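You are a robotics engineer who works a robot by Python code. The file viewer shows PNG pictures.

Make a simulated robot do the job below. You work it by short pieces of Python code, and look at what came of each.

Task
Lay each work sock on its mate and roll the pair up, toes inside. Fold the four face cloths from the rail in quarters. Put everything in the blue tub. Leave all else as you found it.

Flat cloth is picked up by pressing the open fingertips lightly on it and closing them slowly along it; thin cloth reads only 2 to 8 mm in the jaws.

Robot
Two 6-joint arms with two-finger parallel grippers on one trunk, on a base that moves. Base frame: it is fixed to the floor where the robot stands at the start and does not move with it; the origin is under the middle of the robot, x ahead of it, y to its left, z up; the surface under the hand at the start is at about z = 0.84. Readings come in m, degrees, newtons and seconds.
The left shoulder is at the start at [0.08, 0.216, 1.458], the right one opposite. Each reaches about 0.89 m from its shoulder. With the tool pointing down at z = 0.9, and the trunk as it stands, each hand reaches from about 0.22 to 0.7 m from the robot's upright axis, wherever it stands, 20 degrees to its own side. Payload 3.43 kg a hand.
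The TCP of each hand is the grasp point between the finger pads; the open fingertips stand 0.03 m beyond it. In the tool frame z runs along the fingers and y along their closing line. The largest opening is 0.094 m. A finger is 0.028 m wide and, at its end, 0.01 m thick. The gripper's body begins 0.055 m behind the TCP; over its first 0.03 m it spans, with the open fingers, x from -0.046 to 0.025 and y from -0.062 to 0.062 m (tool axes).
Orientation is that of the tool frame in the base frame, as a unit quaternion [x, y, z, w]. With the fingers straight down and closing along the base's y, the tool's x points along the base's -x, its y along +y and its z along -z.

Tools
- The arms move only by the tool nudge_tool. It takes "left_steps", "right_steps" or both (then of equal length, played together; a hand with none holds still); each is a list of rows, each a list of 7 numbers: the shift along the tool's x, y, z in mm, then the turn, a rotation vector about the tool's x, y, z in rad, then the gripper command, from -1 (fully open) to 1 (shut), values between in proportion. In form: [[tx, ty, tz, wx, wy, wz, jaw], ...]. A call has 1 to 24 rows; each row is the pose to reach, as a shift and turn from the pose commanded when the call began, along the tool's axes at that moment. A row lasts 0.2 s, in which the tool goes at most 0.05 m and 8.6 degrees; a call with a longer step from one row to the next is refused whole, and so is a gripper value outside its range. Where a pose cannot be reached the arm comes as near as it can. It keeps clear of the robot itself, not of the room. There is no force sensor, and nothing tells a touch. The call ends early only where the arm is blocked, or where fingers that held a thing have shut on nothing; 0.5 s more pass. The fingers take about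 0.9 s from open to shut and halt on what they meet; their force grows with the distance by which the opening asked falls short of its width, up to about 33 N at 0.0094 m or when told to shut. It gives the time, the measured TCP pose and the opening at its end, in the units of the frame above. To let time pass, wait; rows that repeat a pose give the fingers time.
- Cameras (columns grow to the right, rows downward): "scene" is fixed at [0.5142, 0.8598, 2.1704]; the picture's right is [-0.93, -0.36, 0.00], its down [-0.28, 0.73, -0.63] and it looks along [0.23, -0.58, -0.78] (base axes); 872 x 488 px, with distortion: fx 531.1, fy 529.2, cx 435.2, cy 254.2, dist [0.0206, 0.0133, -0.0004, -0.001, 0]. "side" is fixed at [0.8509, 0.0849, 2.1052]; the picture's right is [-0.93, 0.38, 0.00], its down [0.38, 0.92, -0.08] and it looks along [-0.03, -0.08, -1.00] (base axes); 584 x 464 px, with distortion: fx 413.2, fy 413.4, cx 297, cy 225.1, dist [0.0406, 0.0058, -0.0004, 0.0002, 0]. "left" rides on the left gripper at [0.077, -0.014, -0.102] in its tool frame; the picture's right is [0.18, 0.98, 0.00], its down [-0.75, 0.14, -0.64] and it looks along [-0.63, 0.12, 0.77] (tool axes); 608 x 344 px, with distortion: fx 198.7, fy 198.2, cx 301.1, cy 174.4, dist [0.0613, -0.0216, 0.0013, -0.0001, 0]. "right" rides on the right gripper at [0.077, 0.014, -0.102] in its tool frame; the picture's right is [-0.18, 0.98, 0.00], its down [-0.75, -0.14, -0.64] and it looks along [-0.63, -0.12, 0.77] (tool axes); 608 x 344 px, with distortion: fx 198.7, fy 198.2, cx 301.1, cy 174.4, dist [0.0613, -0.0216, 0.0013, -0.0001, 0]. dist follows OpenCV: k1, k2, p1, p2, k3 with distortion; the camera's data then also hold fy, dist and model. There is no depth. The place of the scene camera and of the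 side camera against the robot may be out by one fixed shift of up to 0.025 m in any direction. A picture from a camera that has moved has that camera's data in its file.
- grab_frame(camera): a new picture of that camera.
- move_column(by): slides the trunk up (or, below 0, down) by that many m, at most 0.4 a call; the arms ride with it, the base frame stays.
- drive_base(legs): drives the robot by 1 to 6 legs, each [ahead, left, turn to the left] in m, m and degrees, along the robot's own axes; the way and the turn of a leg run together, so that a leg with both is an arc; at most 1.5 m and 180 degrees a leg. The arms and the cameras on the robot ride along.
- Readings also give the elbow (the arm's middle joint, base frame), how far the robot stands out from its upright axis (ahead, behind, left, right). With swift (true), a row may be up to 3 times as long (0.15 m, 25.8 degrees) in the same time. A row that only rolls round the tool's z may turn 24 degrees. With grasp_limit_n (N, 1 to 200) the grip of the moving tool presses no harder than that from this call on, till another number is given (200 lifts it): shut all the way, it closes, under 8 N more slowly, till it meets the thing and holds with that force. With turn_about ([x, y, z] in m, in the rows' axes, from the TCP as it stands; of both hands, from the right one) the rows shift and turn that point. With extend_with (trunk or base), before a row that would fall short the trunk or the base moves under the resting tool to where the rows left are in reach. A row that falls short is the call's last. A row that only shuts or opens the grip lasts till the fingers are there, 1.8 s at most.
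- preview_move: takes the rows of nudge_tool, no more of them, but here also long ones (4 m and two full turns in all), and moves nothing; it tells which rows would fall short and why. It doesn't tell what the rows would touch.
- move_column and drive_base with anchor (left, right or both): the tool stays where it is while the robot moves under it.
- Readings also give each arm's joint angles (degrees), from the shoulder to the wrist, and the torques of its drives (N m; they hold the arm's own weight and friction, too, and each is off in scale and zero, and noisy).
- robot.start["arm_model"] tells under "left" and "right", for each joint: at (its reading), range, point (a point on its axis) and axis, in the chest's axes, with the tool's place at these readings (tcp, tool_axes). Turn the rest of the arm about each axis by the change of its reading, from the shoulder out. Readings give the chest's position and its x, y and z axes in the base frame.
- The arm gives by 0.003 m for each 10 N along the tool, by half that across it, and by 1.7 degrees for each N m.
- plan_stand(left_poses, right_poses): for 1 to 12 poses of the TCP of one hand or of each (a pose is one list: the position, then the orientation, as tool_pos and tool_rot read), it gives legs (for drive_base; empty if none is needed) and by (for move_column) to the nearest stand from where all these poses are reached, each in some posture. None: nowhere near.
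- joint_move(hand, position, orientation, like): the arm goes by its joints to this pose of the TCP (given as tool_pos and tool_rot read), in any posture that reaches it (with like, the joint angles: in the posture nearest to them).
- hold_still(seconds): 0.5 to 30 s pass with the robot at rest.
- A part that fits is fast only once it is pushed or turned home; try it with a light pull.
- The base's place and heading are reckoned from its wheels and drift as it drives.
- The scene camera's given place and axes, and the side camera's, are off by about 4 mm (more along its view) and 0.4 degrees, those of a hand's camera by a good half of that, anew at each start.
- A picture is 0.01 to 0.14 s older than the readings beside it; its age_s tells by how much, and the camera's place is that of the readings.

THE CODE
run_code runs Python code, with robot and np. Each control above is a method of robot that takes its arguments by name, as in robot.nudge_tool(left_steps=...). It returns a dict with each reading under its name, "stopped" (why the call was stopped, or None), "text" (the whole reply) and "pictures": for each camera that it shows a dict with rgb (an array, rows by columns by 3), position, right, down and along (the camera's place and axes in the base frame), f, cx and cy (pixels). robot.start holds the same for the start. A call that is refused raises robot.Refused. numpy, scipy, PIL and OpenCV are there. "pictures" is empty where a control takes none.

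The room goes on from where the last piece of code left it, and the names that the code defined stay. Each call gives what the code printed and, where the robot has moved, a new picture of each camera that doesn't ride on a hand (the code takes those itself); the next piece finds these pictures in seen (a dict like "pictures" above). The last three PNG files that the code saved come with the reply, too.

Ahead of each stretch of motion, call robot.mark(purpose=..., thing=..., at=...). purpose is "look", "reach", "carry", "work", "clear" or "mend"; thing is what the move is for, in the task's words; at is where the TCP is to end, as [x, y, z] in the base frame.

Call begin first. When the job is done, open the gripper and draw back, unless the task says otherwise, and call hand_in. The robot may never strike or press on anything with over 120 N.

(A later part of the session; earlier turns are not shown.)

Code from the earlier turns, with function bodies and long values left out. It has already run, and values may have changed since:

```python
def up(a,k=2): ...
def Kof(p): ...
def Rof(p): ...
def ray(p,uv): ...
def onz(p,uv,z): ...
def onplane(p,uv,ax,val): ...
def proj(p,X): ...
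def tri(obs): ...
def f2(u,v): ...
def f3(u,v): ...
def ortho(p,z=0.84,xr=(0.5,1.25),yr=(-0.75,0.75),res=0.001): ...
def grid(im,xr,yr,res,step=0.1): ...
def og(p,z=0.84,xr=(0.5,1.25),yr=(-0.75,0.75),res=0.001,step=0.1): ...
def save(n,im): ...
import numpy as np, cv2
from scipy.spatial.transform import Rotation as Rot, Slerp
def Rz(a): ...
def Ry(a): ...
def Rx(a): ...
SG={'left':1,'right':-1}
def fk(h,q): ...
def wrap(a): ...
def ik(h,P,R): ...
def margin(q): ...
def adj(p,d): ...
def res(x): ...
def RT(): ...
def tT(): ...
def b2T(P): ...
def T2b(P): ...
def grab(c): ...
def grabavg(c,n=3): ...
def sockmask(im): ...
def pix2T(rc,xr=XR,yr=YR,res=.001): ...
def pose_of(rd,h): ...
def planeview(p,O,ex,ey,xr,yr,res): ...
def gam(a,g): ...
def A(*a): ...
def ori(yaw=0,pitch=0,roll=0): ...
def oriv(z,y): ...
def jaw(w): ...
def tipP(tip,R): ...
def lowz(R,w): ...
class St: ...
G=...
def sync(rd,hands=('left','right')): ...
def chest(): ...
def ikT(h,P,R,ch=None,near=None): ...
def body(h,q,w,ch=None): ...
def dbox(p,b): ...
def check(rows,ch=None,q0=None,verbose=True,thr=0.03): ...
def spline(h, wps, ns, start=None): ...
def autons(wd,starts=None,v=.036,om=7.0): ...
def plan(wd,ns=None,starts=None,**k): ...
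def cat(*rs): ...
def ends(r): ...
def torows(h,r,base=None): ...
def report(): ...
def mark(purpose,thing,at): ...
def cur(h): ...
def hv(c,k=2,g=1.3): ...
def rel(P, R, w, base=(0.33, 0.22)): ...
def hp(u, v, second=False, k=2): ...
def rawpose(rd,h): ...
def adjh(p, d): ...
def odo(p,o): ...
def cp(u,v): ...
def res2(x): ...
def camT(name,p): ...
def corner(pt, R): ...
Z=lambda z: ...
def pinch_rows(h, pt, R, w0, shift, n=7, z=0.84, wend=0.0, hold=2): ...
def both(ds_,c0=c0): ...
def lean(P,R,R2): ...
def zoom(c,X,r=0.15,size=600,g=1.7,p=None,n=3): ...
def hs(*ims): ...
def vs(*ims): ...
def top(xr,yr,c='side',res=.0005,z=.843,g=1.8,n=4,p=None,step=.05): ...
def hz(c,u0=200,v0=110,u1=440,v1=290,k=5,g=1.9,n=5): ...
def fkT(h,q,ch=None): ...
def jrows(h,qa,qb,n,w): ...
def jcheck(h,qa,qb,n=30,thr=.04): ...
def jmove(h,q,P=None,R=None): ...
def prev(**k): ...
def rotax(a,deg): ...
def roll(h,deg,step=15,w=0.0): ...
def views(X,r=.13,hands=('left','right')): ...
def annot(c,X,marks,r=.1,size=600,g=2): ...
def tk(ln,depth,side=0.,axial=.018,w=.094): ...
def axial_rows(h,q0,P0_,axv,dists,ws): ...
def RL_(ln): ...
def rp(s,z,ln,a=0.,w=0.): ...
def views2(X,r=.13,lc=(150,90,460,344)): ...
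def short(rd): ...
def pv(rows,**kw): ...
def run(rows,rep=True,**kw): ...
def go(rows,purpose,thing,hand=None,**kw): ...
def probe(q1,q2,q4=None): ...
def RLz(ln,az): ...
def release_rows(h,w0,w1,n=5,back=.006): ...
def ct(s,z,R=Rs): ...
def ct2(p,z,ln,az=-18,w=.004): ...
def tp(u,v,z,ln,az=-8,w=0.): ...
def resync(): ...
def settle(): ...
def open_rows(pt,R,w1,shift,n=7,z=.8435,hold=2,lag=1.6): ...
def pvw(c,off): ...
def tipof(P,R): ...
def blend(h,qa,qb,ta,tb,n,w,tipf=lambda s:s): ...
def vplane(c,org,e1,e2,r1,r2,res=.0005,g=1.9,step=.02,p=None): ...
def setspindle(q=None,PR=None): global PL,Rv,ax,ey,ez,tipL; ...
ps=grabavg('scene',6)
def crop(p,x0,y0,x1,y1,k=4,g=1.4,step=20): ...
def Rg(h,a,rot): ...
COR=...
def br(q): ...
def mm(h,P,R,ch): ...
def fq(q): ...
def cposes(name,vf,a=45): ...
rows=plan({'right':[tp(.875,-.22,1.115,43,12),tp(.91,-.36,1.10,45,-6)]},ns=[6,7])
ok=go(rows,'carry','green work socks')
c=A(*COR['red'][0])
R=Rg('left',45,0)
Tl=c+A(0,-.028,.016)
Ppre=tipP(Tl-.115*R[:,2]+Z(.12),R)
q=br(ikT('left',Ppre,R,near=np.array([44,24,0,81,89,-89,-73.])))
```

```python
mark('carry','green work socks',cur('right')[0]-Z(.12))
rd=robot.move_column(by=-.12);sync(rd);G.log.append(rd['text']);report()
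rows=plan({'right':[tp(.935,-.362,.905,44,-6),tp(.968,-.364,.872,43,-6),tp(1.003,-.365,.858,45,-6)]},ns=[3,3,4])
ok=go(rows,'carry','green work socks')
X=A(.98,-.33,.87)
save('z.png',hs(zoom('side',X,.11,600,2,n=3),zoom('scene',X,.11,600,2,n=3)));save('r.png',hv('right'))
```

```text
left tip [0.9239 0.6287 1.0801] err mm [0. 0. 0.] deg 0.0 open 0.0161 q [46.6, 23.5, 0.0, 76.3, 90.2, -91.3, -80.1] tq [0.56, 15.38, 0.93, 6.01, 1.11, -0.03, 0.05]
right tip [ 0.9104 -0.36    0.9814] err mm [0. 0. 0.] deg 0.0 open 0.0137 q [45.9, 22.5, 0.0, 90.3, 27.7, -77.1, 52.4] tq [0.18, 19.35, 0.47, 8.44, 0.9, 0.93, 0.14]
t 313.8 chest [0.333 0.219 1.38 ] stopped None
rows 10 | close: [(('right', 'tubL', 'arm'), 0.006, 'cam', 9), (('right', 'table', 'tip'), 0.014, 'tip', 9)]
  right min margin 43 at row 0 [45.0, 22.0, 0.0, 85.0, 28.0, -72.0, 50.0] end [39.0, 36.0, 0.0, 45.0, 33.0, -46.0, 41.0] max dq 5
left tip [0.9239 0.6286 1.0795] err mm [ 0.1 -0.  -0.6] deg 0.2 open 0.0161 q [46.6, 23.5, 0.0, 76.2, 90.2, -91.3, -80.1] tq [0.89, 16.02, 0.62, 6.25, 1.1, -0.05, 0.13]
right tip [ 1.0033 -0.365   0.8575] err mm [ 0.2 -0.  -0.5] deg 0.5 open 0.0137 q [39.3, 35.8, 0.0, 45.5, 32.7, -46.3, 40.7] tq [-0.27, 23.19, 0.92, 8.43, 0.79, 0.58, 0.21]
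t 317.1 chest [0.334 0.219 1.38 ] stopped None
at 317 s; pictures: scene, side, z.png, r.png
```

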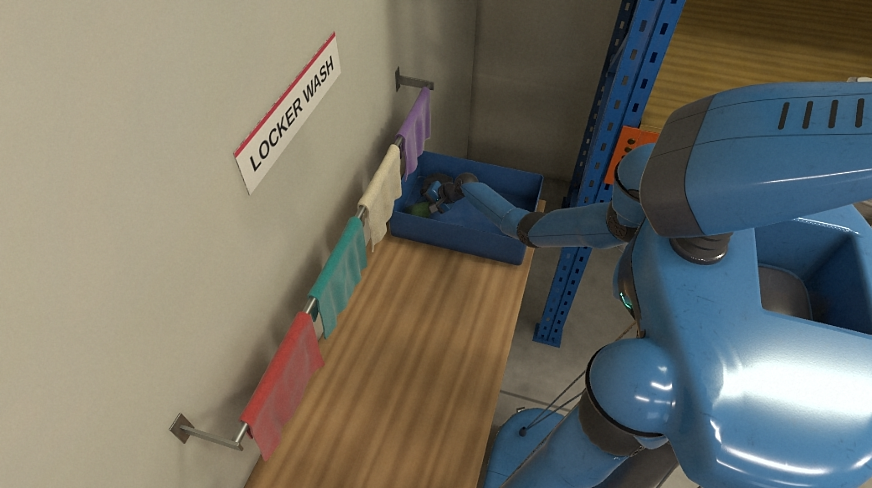

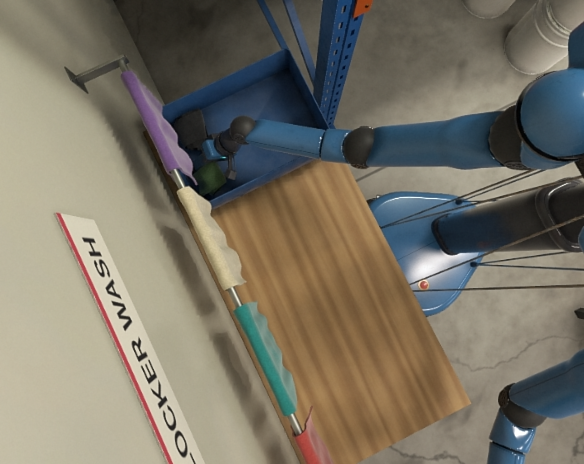

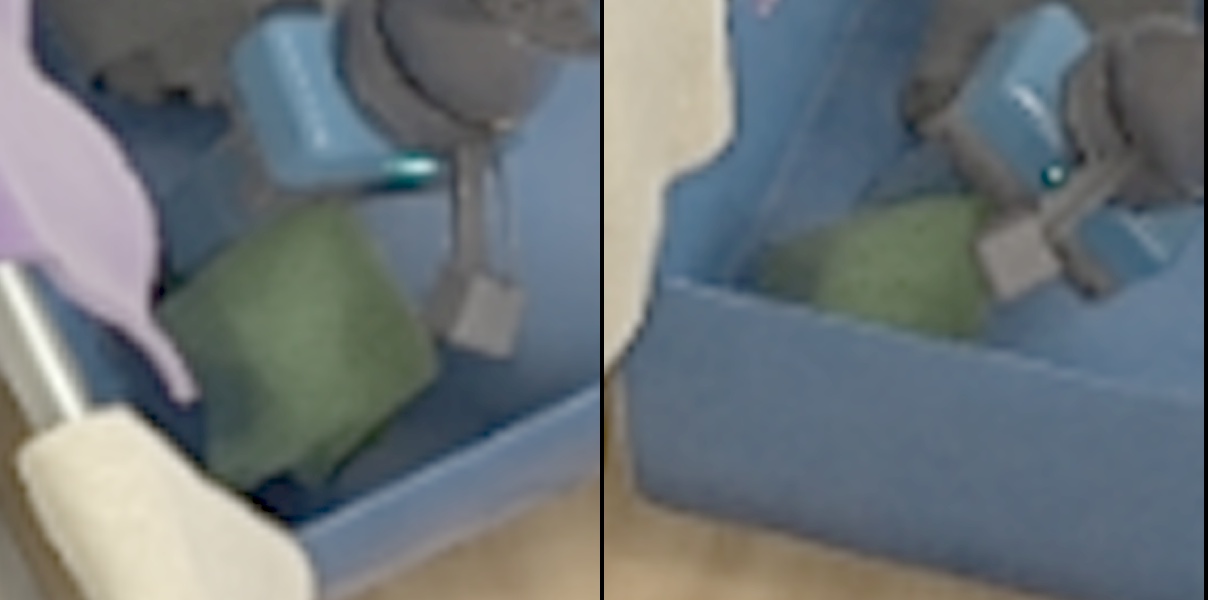

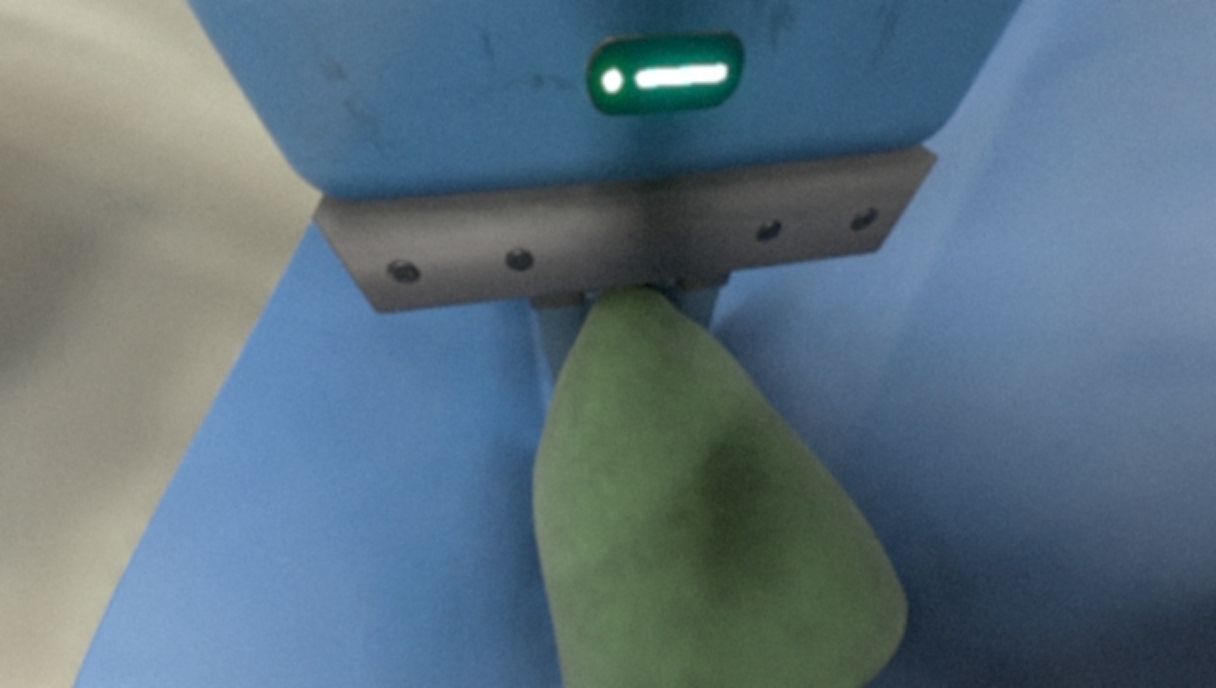

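```python
r=release_rows('right',.014,.044,n=4,back=.002)
P,R,w=r[-1];xs=R[:,0]
r+=[(P-xs*.008,R,w),(P-xs*.018-.003*R[:,2],R,w),(P-xs*.028-.008*R[:,2],R,w),(P-xs*.036-.018*R[:,2],R,w),(P-xs*.04-.035*R[:,2]-A(.004,0,0),R,w),(P-xs*.04-.06*R[:,2]-A(.01,0,0),R,w),(P-xs*.035-.09*R[:,2]-A(.016,0,0),R,w)]
go({'right':r},'clear','green work socks')
X=A(.98,-.35,.87)
save('z.png',hs(zoom('side',X,.13,600,2,n=3),zoom('scene',X,.13,600,2,n=3)));save('r.png',hv('right'))
```

```text
rows 11 | close: [(('right', 'tubL', 'arm'), 0.007, 'cam', 0), (('right', 'table', 'tip'), 0.009, 'tip', 0)]
  right min margin 39 at row 6 [42.0, 40.0, 0.0, 41.0, 34.0, -48.0, 39.0] end [47.0, 27.0, 0.0, 74.0, 30.0, -67.0, 45.0] max dq 11
left tip [0.9242 0.6285 1.0793] err mm [ 0.4 -0.1 -0.8] deg 0.2 open 0.0161 q [46.6, 23.5, 0.0, 76.2, 90.2, -91.3, -80.1] tq [0.41, 16.07, 0.79, 5.99, 1.09, 0.07, 0.11]
right tip [ 0.9286 -0.3948  0.9323] err mm [-0.  -0.6 -1. ] deg 0.2 open 0.0442 q [47.1, 27.1, 0.0, 74.1, 30.3, -67.3, 45.4] tq [0.23, 21.73, 0.78, 8.52, 0.9, 0.57, 0.04]
t 319.9 chest [0.334 0.219 1.38 ] stopped None
at 320 s; pictures: scene, side, z.png, r.png
```

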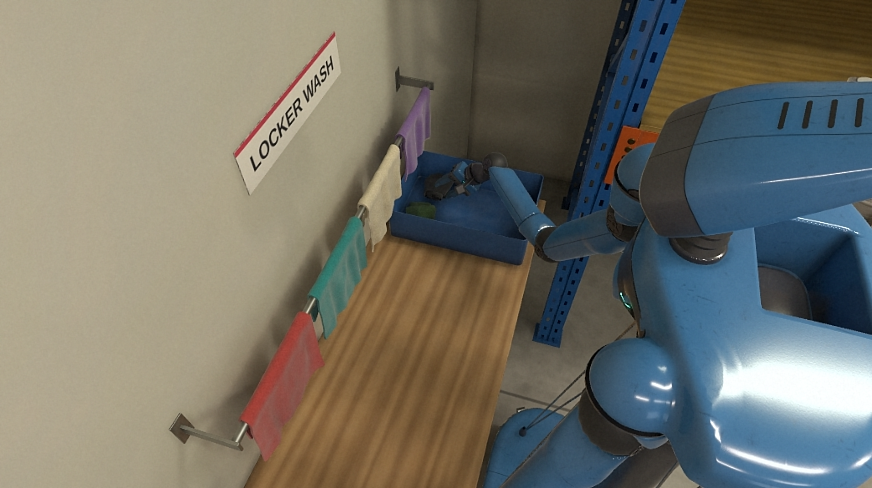

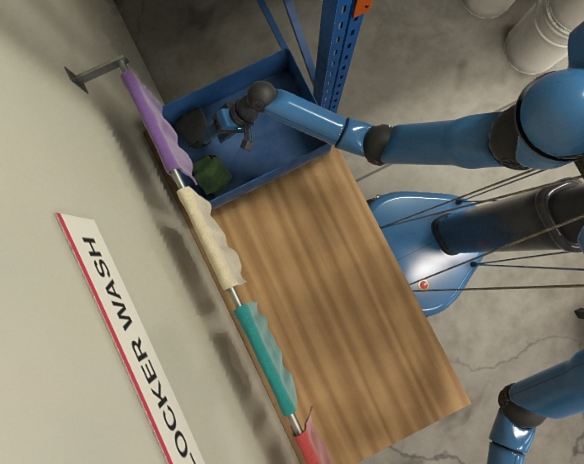

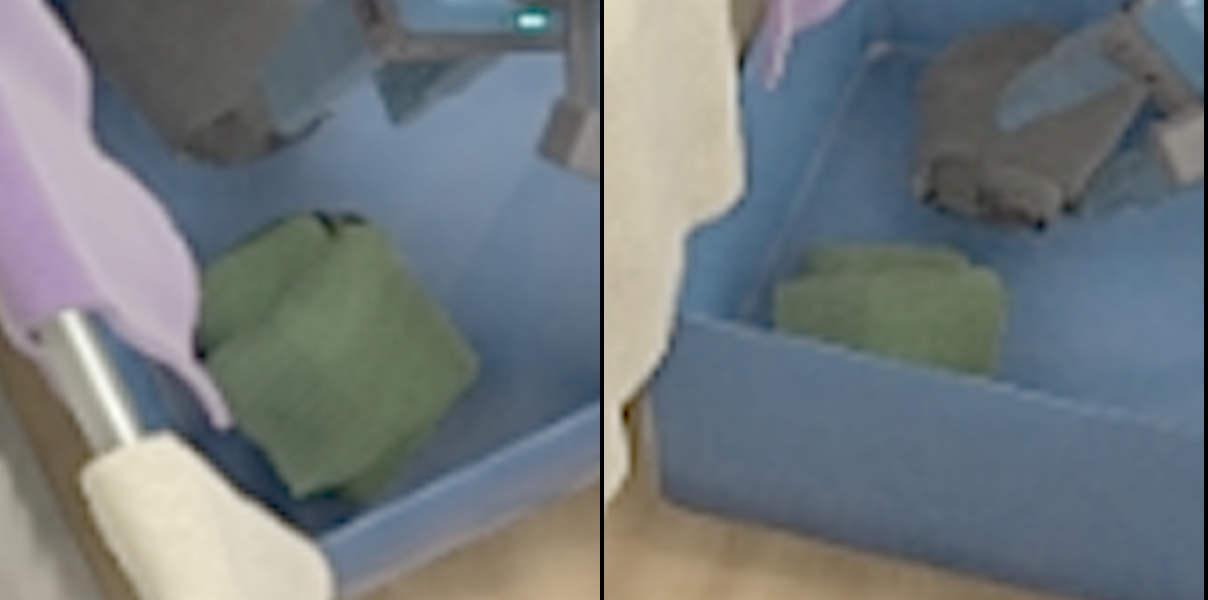

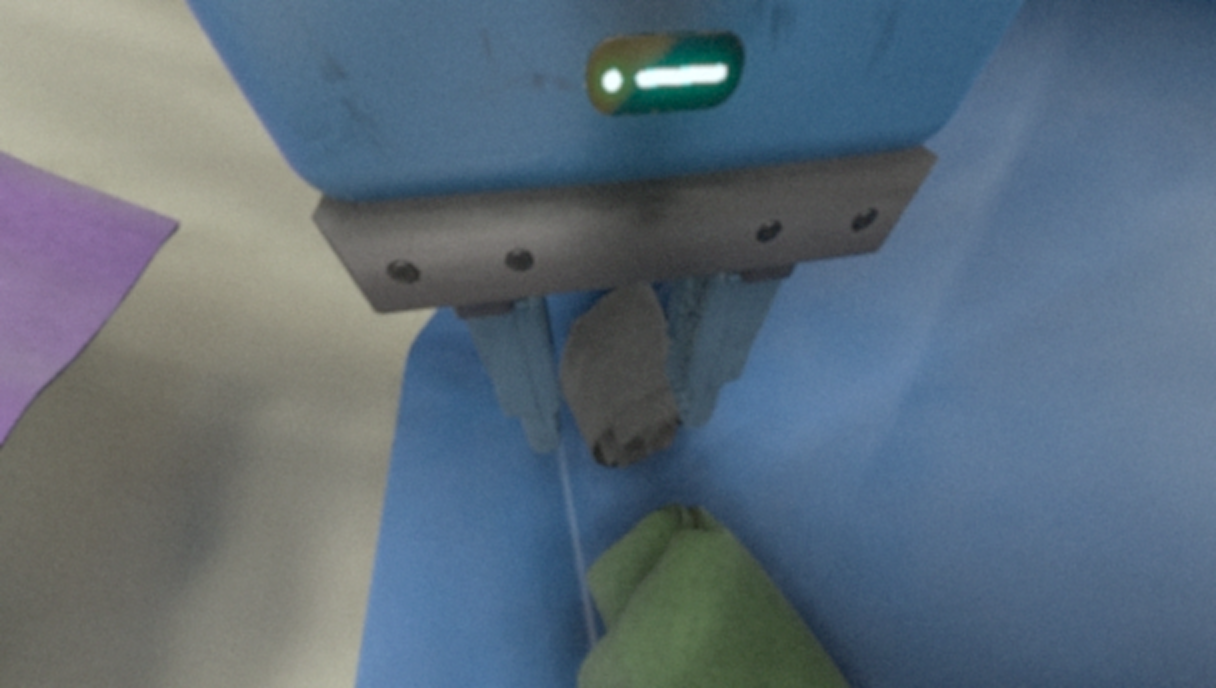

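```python
def grip_pose(h,c,back=0.,a=45,d=.028,up_=.016,w=.05,rot=0):
    R=Rg(h,a,rot);T=A(*c)+A(0,-SG[h]*d,up_);return (tipP(T-back*R[:,2],R),R,w)
def mixR(Ra,Rb,s): return Ra@Rot.from_rotvec(Rot.from_matrix(Ra.T@Rb).as_rotvec()*s).as_matrix()
Pr,Rr,_=cur('right');gr=grip_pose('right',COR['red'][1],.07);gl=grip_pose('left',COR['red'][0],.07)
def wpt(t,R,w): return (tipP(A(*t),R),R,w)
R1=mixR(Rr,gr[1],.15);R2=mixR(Rr,gr[1],.5);R3=mixR(Rr,gr[1],.9)
Pl,Rl,_=cur('left')
rows=plan({'right':[wpt((.90,-.35,1.03),R1,.044),wpt((.885,-.06,1.085),R2,.048),wpt((.905,.25,1.08),R3,.05),gr],'left':[(Pl,Rl,.016),(Pl,Rl,.016),((Pl+gl[0])/2,Rl,.04),gl]},ns=[4,7,8,4])
ok=go(rows,'reach','red face cloth',hand='right')
save('a.png',vs(hv('left'),hv('right')))
```

```text
rows 24 | close: []
  right min margin 18 at row 12 [18.0, -12.0, 0.0, 129.0, 44.0, -48.0, 3.0] end [-23.0, 8.0, 0.0, 99.0, 56.0, -27.0, -53.0] max dq 9
  left min margin 24 at row 0 [47.0, 23.0, 0.0, 76.0, 90.0, -91.0, -80.0] end [41.0, 24.0, 0.0, 76.0, 89.0, -86.0, -80.0] max dq 1
left tip [0.9548 0.5969 1.0785] err mm [-0.7  0.4 -0.5] deg 0.3 open 0.0508 q [41.5, 23.6, 0.0, 76.0, 89.3, -86.3, -80.2] tq [0.74, 16.13, 0.64, 6.67, 1.2, 0.0, 0.12]
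right tip [0.9461 0.3232 1.0767] err mm [-1.4 -0.3 -1.2] deg 0.2 open 0.0503 q [-22.9, 7.3, 0.0, 98.8, 55.6, -27.2, -52.5] tq [-0.41, 15.56, 0.72, 9.24, 0.62, 0.76, 0.12]
t 326.1 chest [0.334 0.219 1.38 ] stopped None
at 326 s; pictures: scene, side, a.png
```

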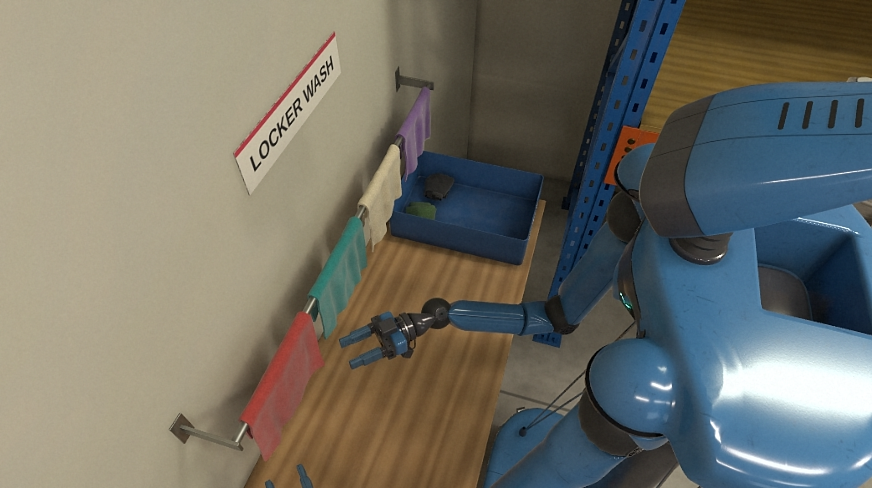

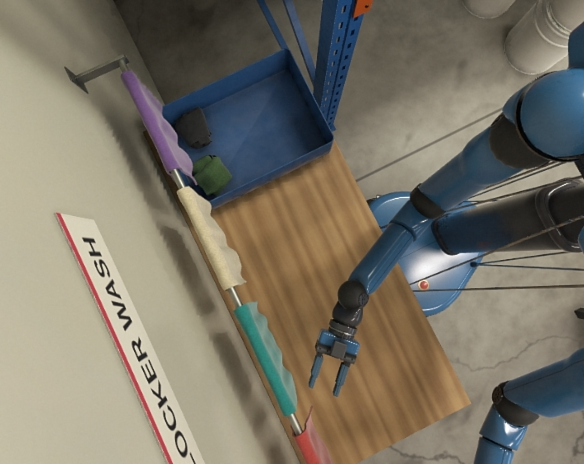

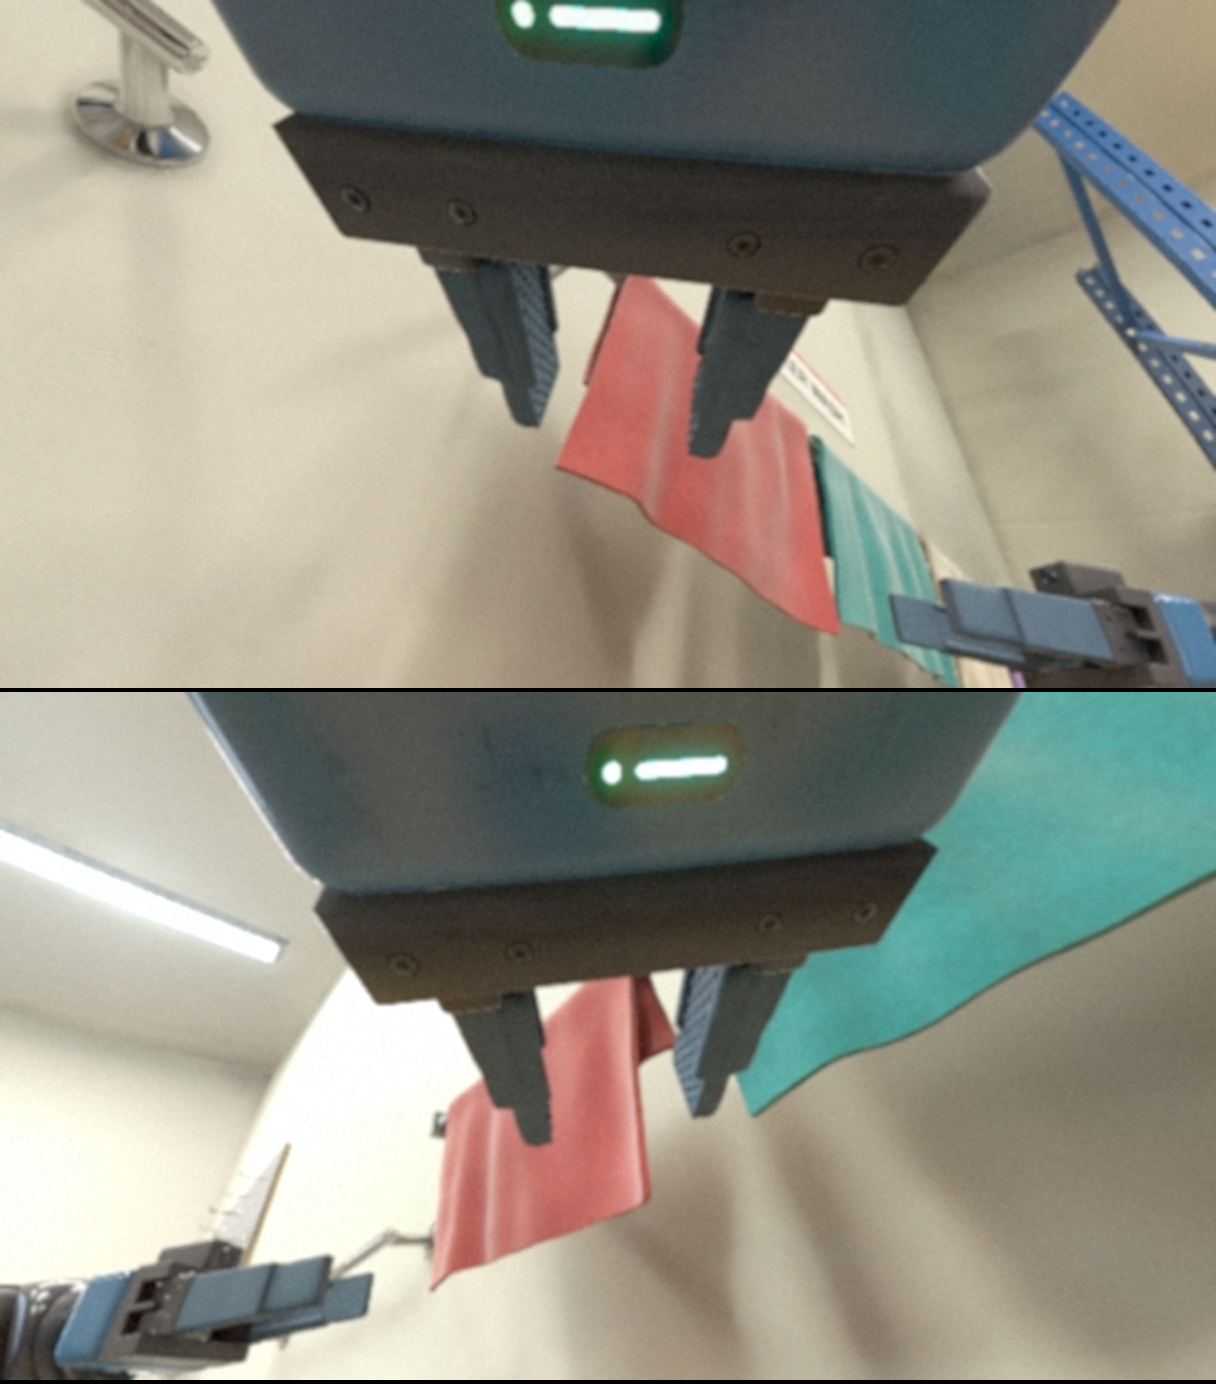

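```python
def hp(x,y,k=2): return (607-((x+.5)/k-.5),343-((y+.5)/k-.5))
pl=grabavg('left',4);pr=grabavg('right',4);ps=grabavg('scene',4);pd=grabavg('side',4)
print('L',tri([(pl,hp(557,466)),(pr,hp(432,598)),(ps,(267.3,458.1))]))
print('R',tri([(pl,hp(837,633)),(pr,hp(650,506))]),tri([(pl,hp(837,633)),(pr,hp(650,506)),(ps,(320.1,360.1)),(pd,(307.3,407.1))]))
print('tealL',tri([(pr,hp(753,422)),(ps,(325.3,338.9))]))
def hcrop(p,x0,y0,x1,y1,k=6,g=1.5):
    q=dict(p);q['rgb']=p['rgb'][::-1,::-1];return crop(q,x0,y0,x1,y1,k,g)
save('a.png',hs(hcrop(pr,270,170,390,290,5),hcrop(pl,370,240,490,344,5)))
save('b.png',hs(crop(pd,280,380,350,464,8),crop(ps,290,315,350,399,8)))
```

```text
L (array([1.005 , 0.5784, 1.0698]), [0.0031, 0.001, 0.0033])
R (array([0.9864, 0.3497, 1.0535]), [0.0006, 0.0006]) (array([0.9936, 0.3466, 1.0563]), [0.0059, 0.007, 0.006, 0.0046])
tealL (array([1.0038, 0.2968, 1.0726]), [0.0011, 0.0011])
at 326 s; pictures: a.png, b.png
```

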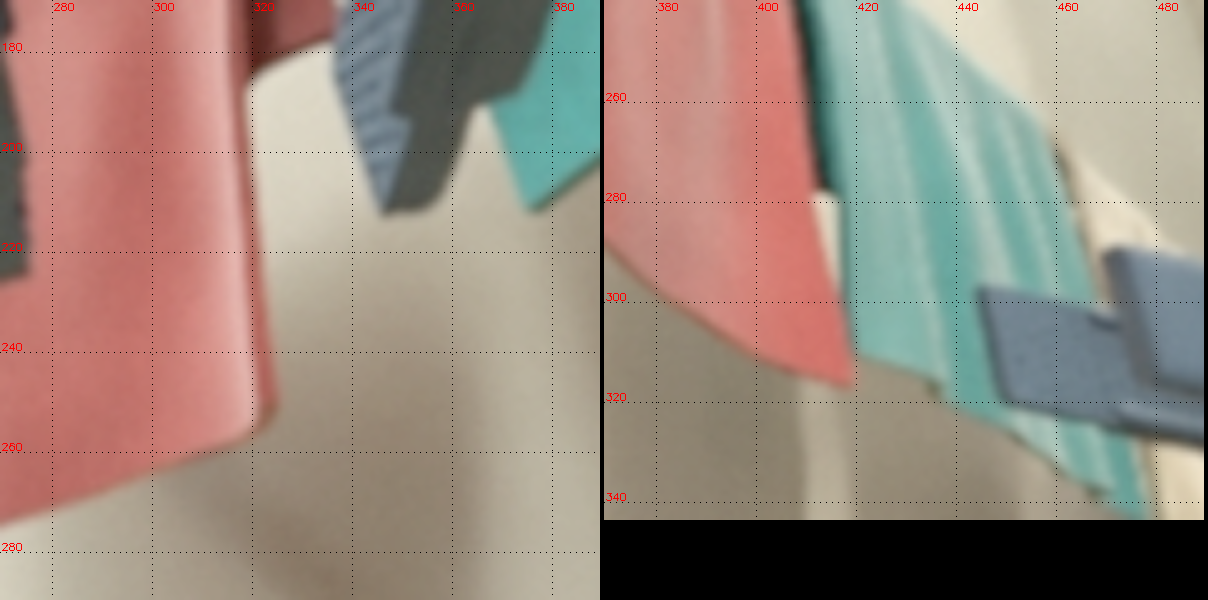

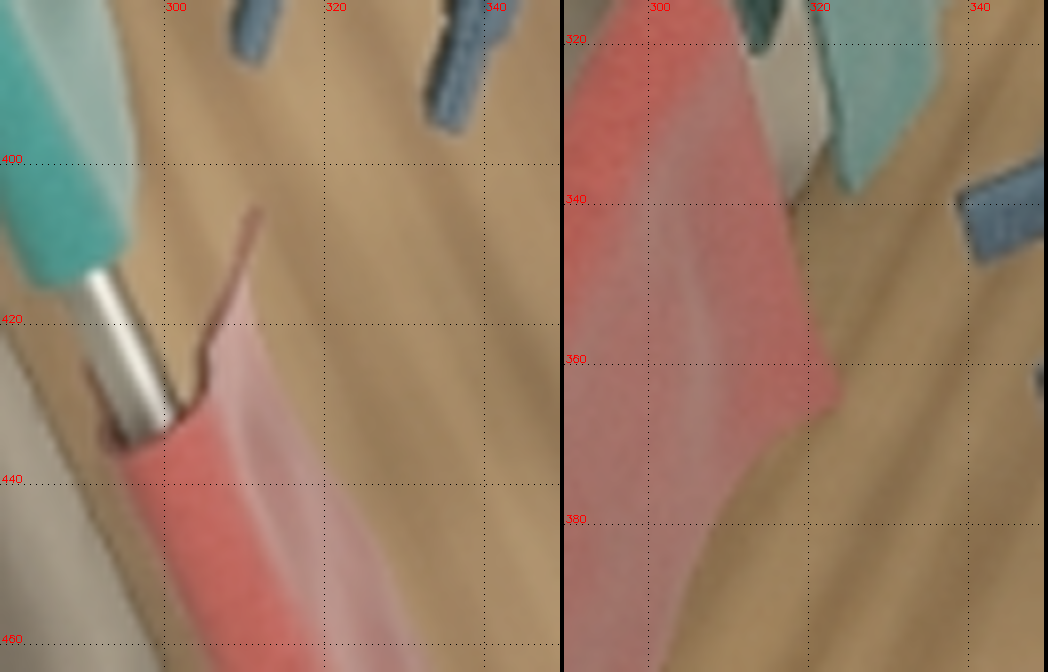

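```python
def hq(x,y): return (607-x,343-y)
r=tri([(pl,hq(419,317)),(pr,hq(322,254)),(ps,(324,364.5)),(pd,(311.7,405.3))]);print(r)
print(tri([(ps,(324,364.5)),(pd,(311.7,405.3))]))
# hem line as seen by the hand cameras, laid on the hem's height
for x,y in [(557,466),(600,484),(638,500),(655,524),(700,550),(740,576),(800,620),(837,633)]:
    print(x,y,onz(pl,hp(x,y),1.066).round(3),onz(pl,hp(x,y),1.06).round(3))
for uv in [(267.3,458.1),(274,448),(280,438),(281,424),(292,414),(303,390),(313,371),(324,364.5)]: print(uv,onz(ps,uv,1.064).round(3))
```

```text
(array([0.9861, 0.3496, 1.0532]), [0.0006, 0.0025, 0.0013, 0.0015])
(array([0.9869, 0.3485, 1.0536]), [0.0003, 0.0003])
557 466 [0.997 0.587 1.066] [0.983 0.596 1.06 ]
600 484 [0.992 0.566 1.066] [0.979 0.577 1.06 ]
638 500 [0.987 0.545 1.066] [0.975 0.558 1.06 ]
655 524 [1.002 0.516 1.066] [0.988 0.532 1.06 ]
700 550 [1.004 0.475 1.066] [0.989 0.494 1.06 ]
740 576 [1.009 0.425 1.066] [0.994 0.45  1.06 ]
800 620 [1.029 0.308 1.066] [1.012 0.344 1.06 ]
837 633 [1.018 0.272 1.066] [1.002 0.311 1.06 ]
(267.3, 458.1) [1.005 0.575 1.064]
(274, 448) [1.001 0.553 1.064]
(280, 438) [0.999 0.531 1.064]
(281, 424) [1.011 0.504 1.064]
(292, 414) [0.999 0.478 1.064]
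(303, 390) [1.001 0.422 1.064]
(313, 371) [1.    0.375 1.064]
(324, 364.5) [0.983 0.353 1.064]
at 326 s; pictures: none, as the robot has not moved
```

```python
def gp(h,T,a,w,back=0.,rot=0): R=Rg(h,a,rot);return (tipP(A(*T)-back*R[:,2],R),R,w)
TL=(1.003,.549,1.084);TR=(1.0015,.368,1.070)
rows=plan({'left':[gp('left',TL,45,.058,.03),gp('left',TL,45,.058)],'right':[gp('right',TR,43,.044,.03),gp('right',TR,43,.044)]},ns=[2,3])
for h,T,a,w in (('left',TL,45,.058),('right',TR,43,.044)):
    rows[h]+=[gp(h,T,a,w*f) for f in (.75,.5,.25,0,0)]
ok=go(rows,'reach','red face cloth',hand='right')
save('a.png',hs(hz('left',220,100,420,290,3,1.6,3),hz('right',190,100,390,290,3,1.6,3)))
save('b.png',zoom('scene',A(1.0,.46,1.1),.18,700,1.5,n=2))
```

```text
rows 10 | close: [(('left', 'red', 'tip'), -0.022, 'tip', 8), (('right', 'teal', 'arm'), 0.001, 'fing', 3), (('right', 'red', 'arm'), 0.006, 'fing', 7), (('right', 'red', 'tip'), -0.021, 'tip', 7)]
  left min margin 31 at row 0 [39.0, 24.0, 0.0, 76.0, 89.0, -84.0, -80.0] end [34.0, 25.0, 0.0, 74.0, 88.0, -79.0, -80.0] max dq 2
  right min margin 53 at row 0 [-24.0, 11.0, 0.0, 94.0, 56.0, -24.0, -54.0] end [-26.0, 18.0, 0.0, 83.0, 58.0, -20.0, -56.0] max dq 4
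left tip [1.0029 0.5486 1.0829] err mm [-0.1 -0.4 -1.2] deg 0.3 open 0.0106 q [33.8, 25.2, 0.0, 74.0, 88.3, -78.8, -80.8] tq [0.77, 16.51, 1.19, 6.47, 1.13, 0.08, 0.17]
right tip [1.0002 0.368  1.0687] err mm [-1.2 -0.1 -1.3] deg 0.2 open 0.0037 q [-26.3, 17.5, 0.0, 83.4, 58.0, -20.2, -56.4] tq [0.08, 18.96, 0.53, 9.29, 0.51, 0.78, 0.1]
t 343.6 chest [0.334 0.219 1.38 ] stopped None
at 344 s; pictures: scene, side, a.png, b.png
```

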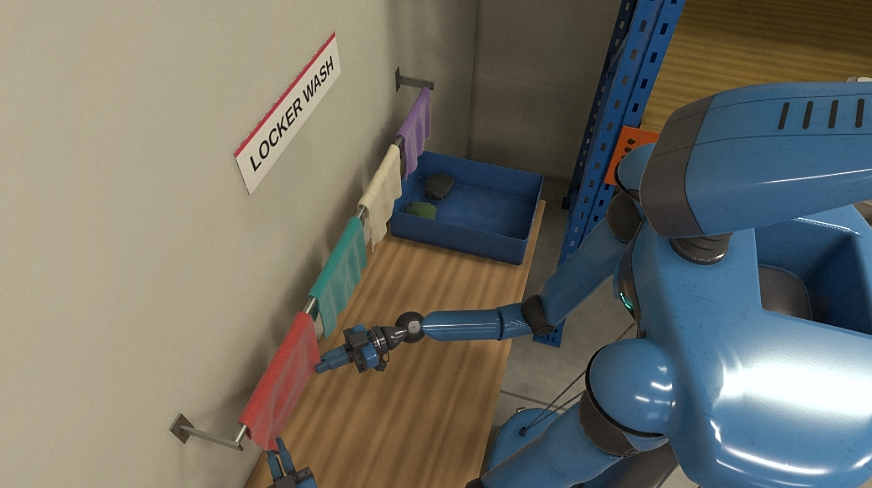

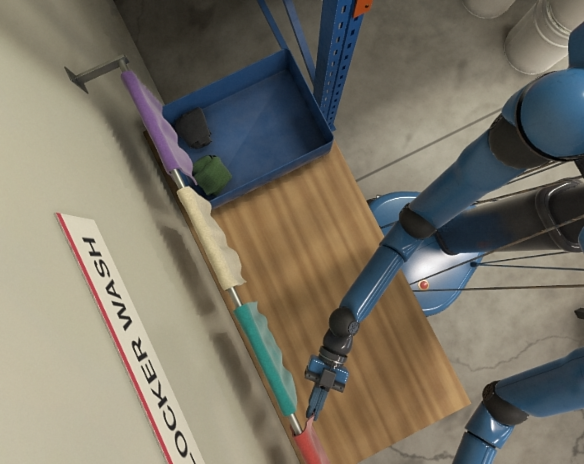

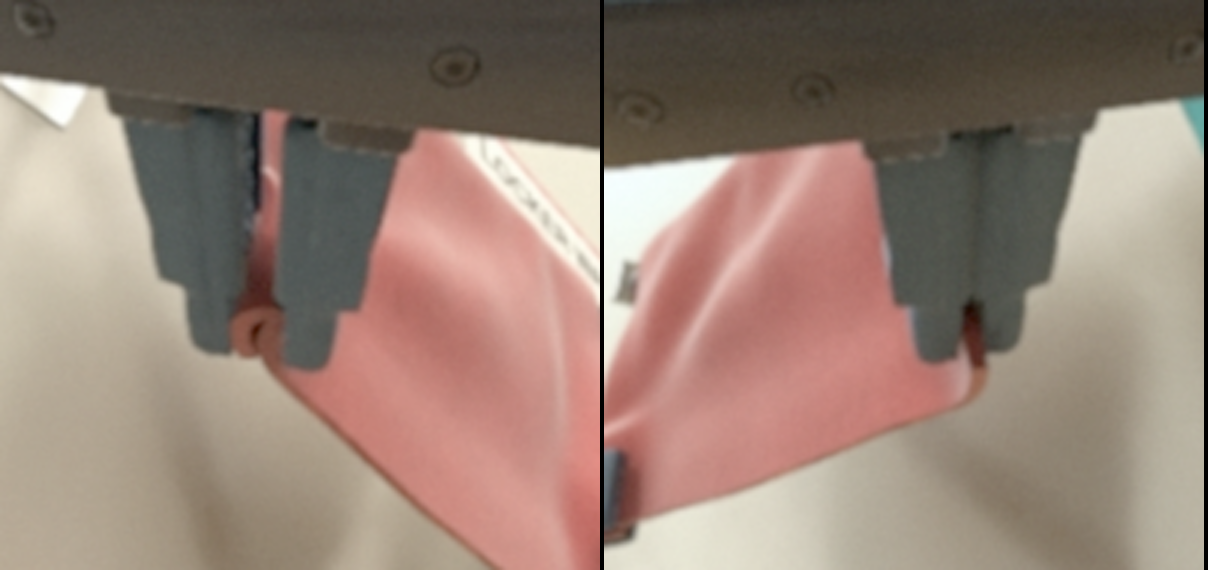

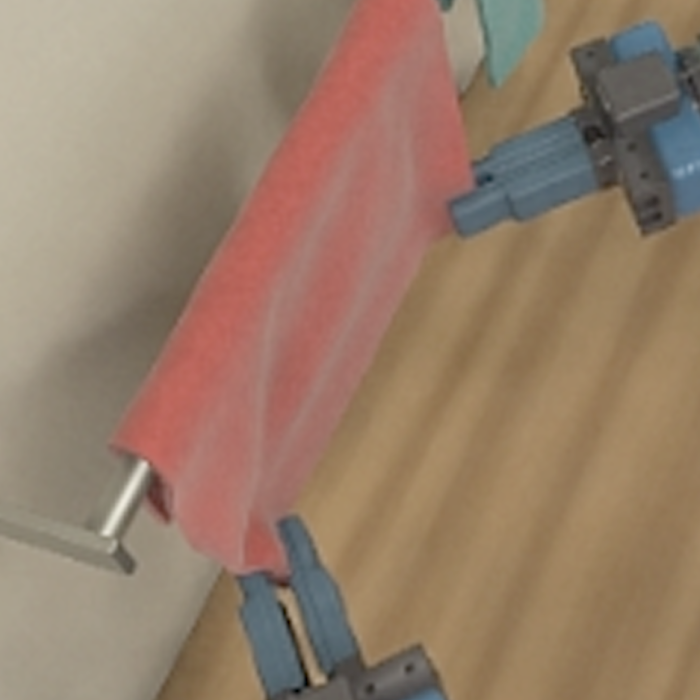

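```python
r=[gp('left',A(*TL)+A(0,.002*i,0),45+i*1.5,w) for i,w in enumerate((.025,.045,.058,.058),1)]
mark('mend','red face cloth',r[-1][0]);run({'left':r})
pl=grabavg('left',3);ps=grabavg('scene',3);pr=grabavg('right',3)
save('a.png',hs(hcrop(pl,240,130,400,270,5),crop(ps,235,400,315,488,8)))
save('b.png',hcrop(pr,170,220,290,330,5))
```

```text
left tip [1.0032 0.5561 1.0822] err mm [ 0.2 -0.9 -1.9] deg 0.3 open 0.0578 q [34.8, 30.5, 0.0, 65.2, 89.8, -85.5, -84.5] tq [0.33, 17.64, 0.64, 6.4, 1.18, 0.03, 0.17]
right tip [1.0002 0.368  1.0687] err mm [-1.2 -0.1 -1.3] deg 0.2 open 0.0037 q [-26.3, 17.5, 0.0, 83.4, 58.0, -20.1, -56.3] tq [-0.12, 18.94, 0.71, 9.35, 0.51, 0.79, 0.14]
t 345.4 chest [0.334 0.219 1.38 ] stopped None
at 346 s; pictures: scene, side, a.png, b.png
```

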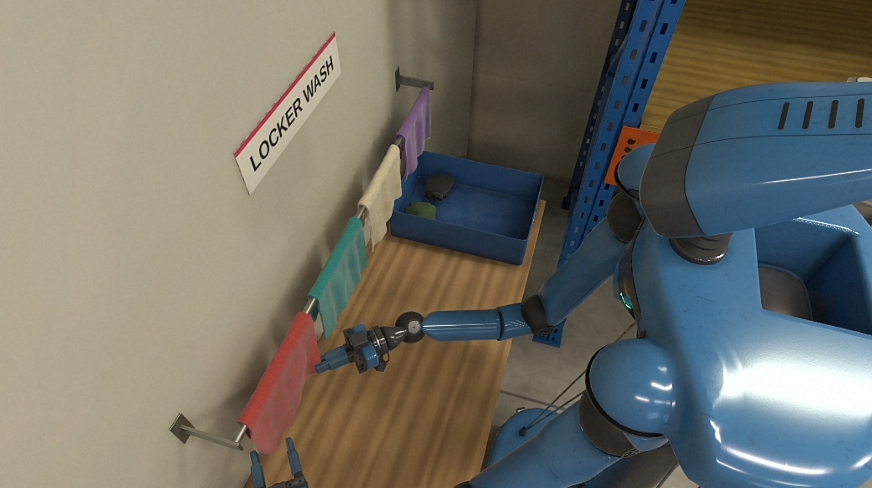

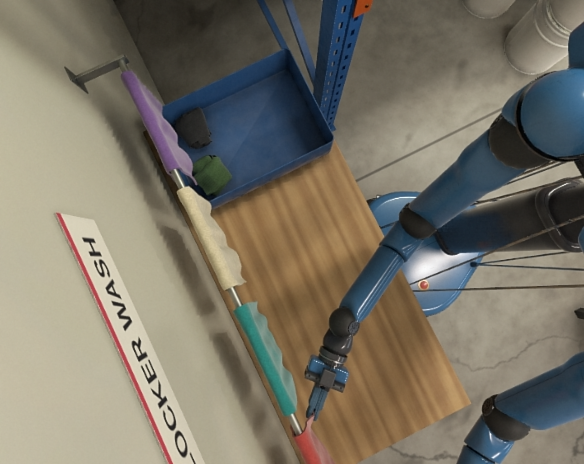

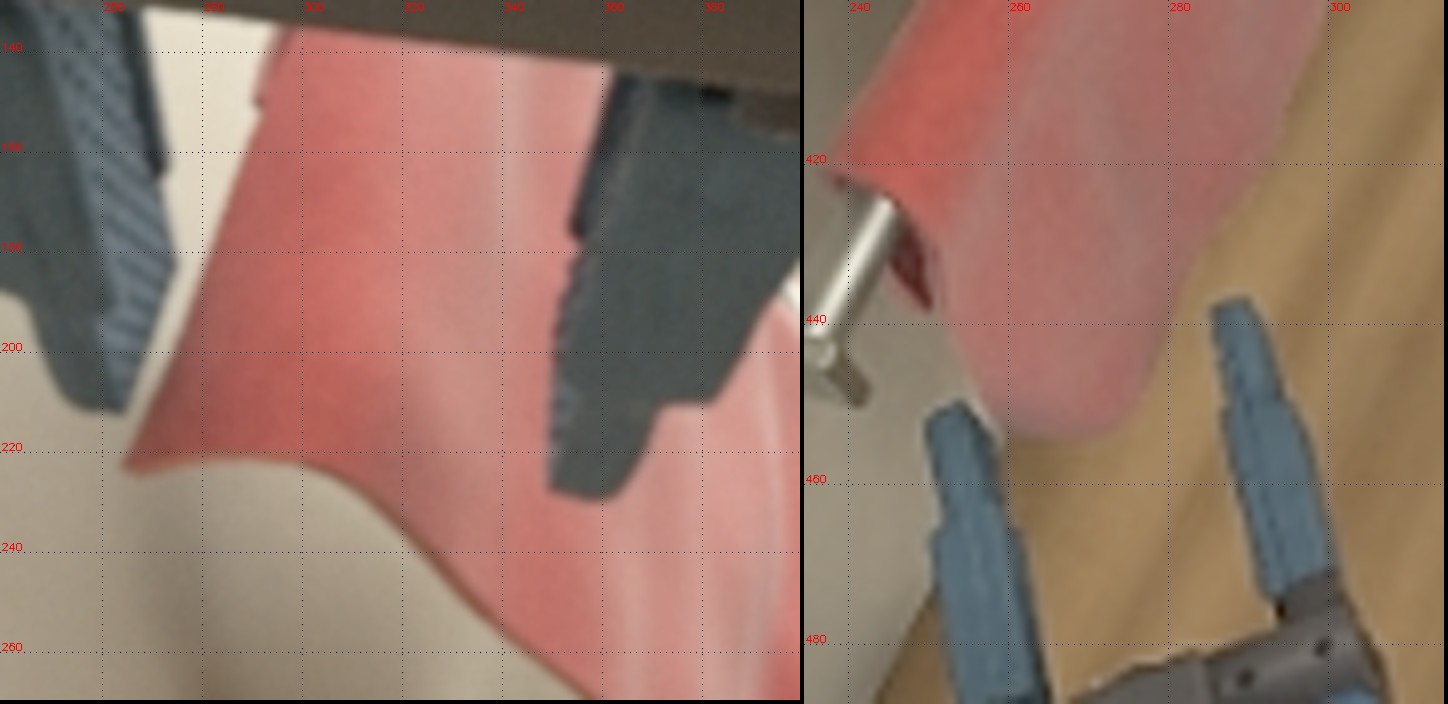

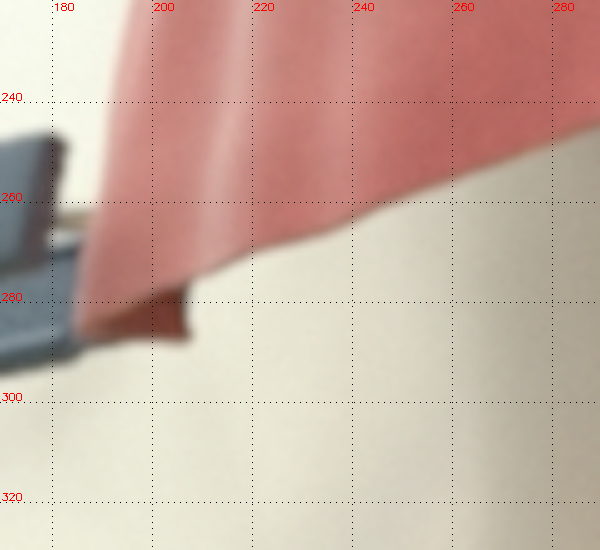

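```python
print(tri([(pl,hq(264,223)),(pr,hq(207,287)),(ps,(258.5,453))]))
print(tri([(pl,hq(264,223)),(pr,hq(207,287))]))
for x,y in [(264,223),(280,221.5),(295,222),(310,226),(320,234),(335,250),(355,268)]: print(x,y,onz(pl,hq(x,y),1.068).round(3),onz(pl,hq(x,y),1.064).round(3))
for uv in [(258.5,453),(266,455),(273,453),(278,446),(281,436),(290,422)]: print(uv,onz(ps,uv,1.066).round(3))
P,R,_=cur('left');t=tipof(P,R);print(t+.029*R[:,1],t-.029*R[:,1])
```

```text
(array([1.0276, 0.5704, 1.0635]), [0.0007, 0.0013, 0.001])
(array([1.0284, 0.5699, 1.0639]), [0.0008, 0.0008])
264 223 [1.039 0.563 1.068] [1.03  0.569 1.064]
280 221.5 [1.023 0.561 1.068] [1.016 0.566 1.064]
295 222 [1.012 0.556 1.068] [1.005 0.562 1.064]
310 226 [1.004 0.547 1.068] [0.998 0.554 1.064]
320 234 [1.005 0.534 1.068] [0.999 0.541 1.064]
335 250 [1.012 0.503 1.068] [1.005 0.512 1.064]
355 268 [1.017 0.457 1.068] [1.01  0.47  1.064]
(258.5, 453) [1.026 0.572 1.066]
(266, 455) [1.009 0.571 1.066]
(273, 453) [0.998 0.563 1.066]
(278, 446) [0.995 0.548 1.066]
(281, 436) [0.999 0.528 1.066]
(290, 422) [0.994 0.496 1.066]
[1.0255 0.5753 1.084 ] [0.9805 0.5387 1.084 ]
at 346 s; pictures: none, as the robot has not moved
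```

```python
rows=plan({'left':[gp('left',(1.010,.573,1.083),53,.056),gp('left',(1.05,.572,1.086),53,.05)]},ns=[2,4])
go(rows,'mend','red face cloth')
pl=grabavg('left',3);ps=grabavg('scene',3);pr=grabavg('right',3)
save('a.png',hs(hcrop(pl,240,130,400,270,5),crop(ps,225,400,305,488,8)))
save('b.png',hcrop(pr,170,220,290,330,5))
```

```text
rows 6 | close: [(('left', 'red', 'arm'), 0.012, 'fing', 5), (('left', 'red', 'tip'), -0.018, 'tip', 4)]
  left min margin 26 at row 1 [36.0, 36.0, 0.0, 57.0, 90.0, -89.0, -88.0] end [34.0, 44.0, 0.0, 42.0, 90.0, -86.0, -94.0] max dq 5
left tip [1.0492 0.5705 1.0849] err mm [-0.7 -1.4 -1.1] deg 0.2 open 0.0498 q [33.5, 43.7, 0.0, 42.4, 90.2, -86.5, -93.9] tq [1.46, 21.69, 0.56, 5.9, 1.1, -0.2, 0.02]
right tip [1.0001 0.3679 1.0688] err mm [-1.3 -0.2 -1.2] deg 0.2 open 0.0037 q [-26.3, 17.5, 0.0, 83.4, 58.0, -20.1, -56.3] tq [-0.26, 19.24, 0.26, 8.52, 0.61, 0.73, 0.07]
t 347.3 chest [0.333 0.219 1.38 ] stopped None
at 348 s; pictures: scene, side, a.png, b.png
```

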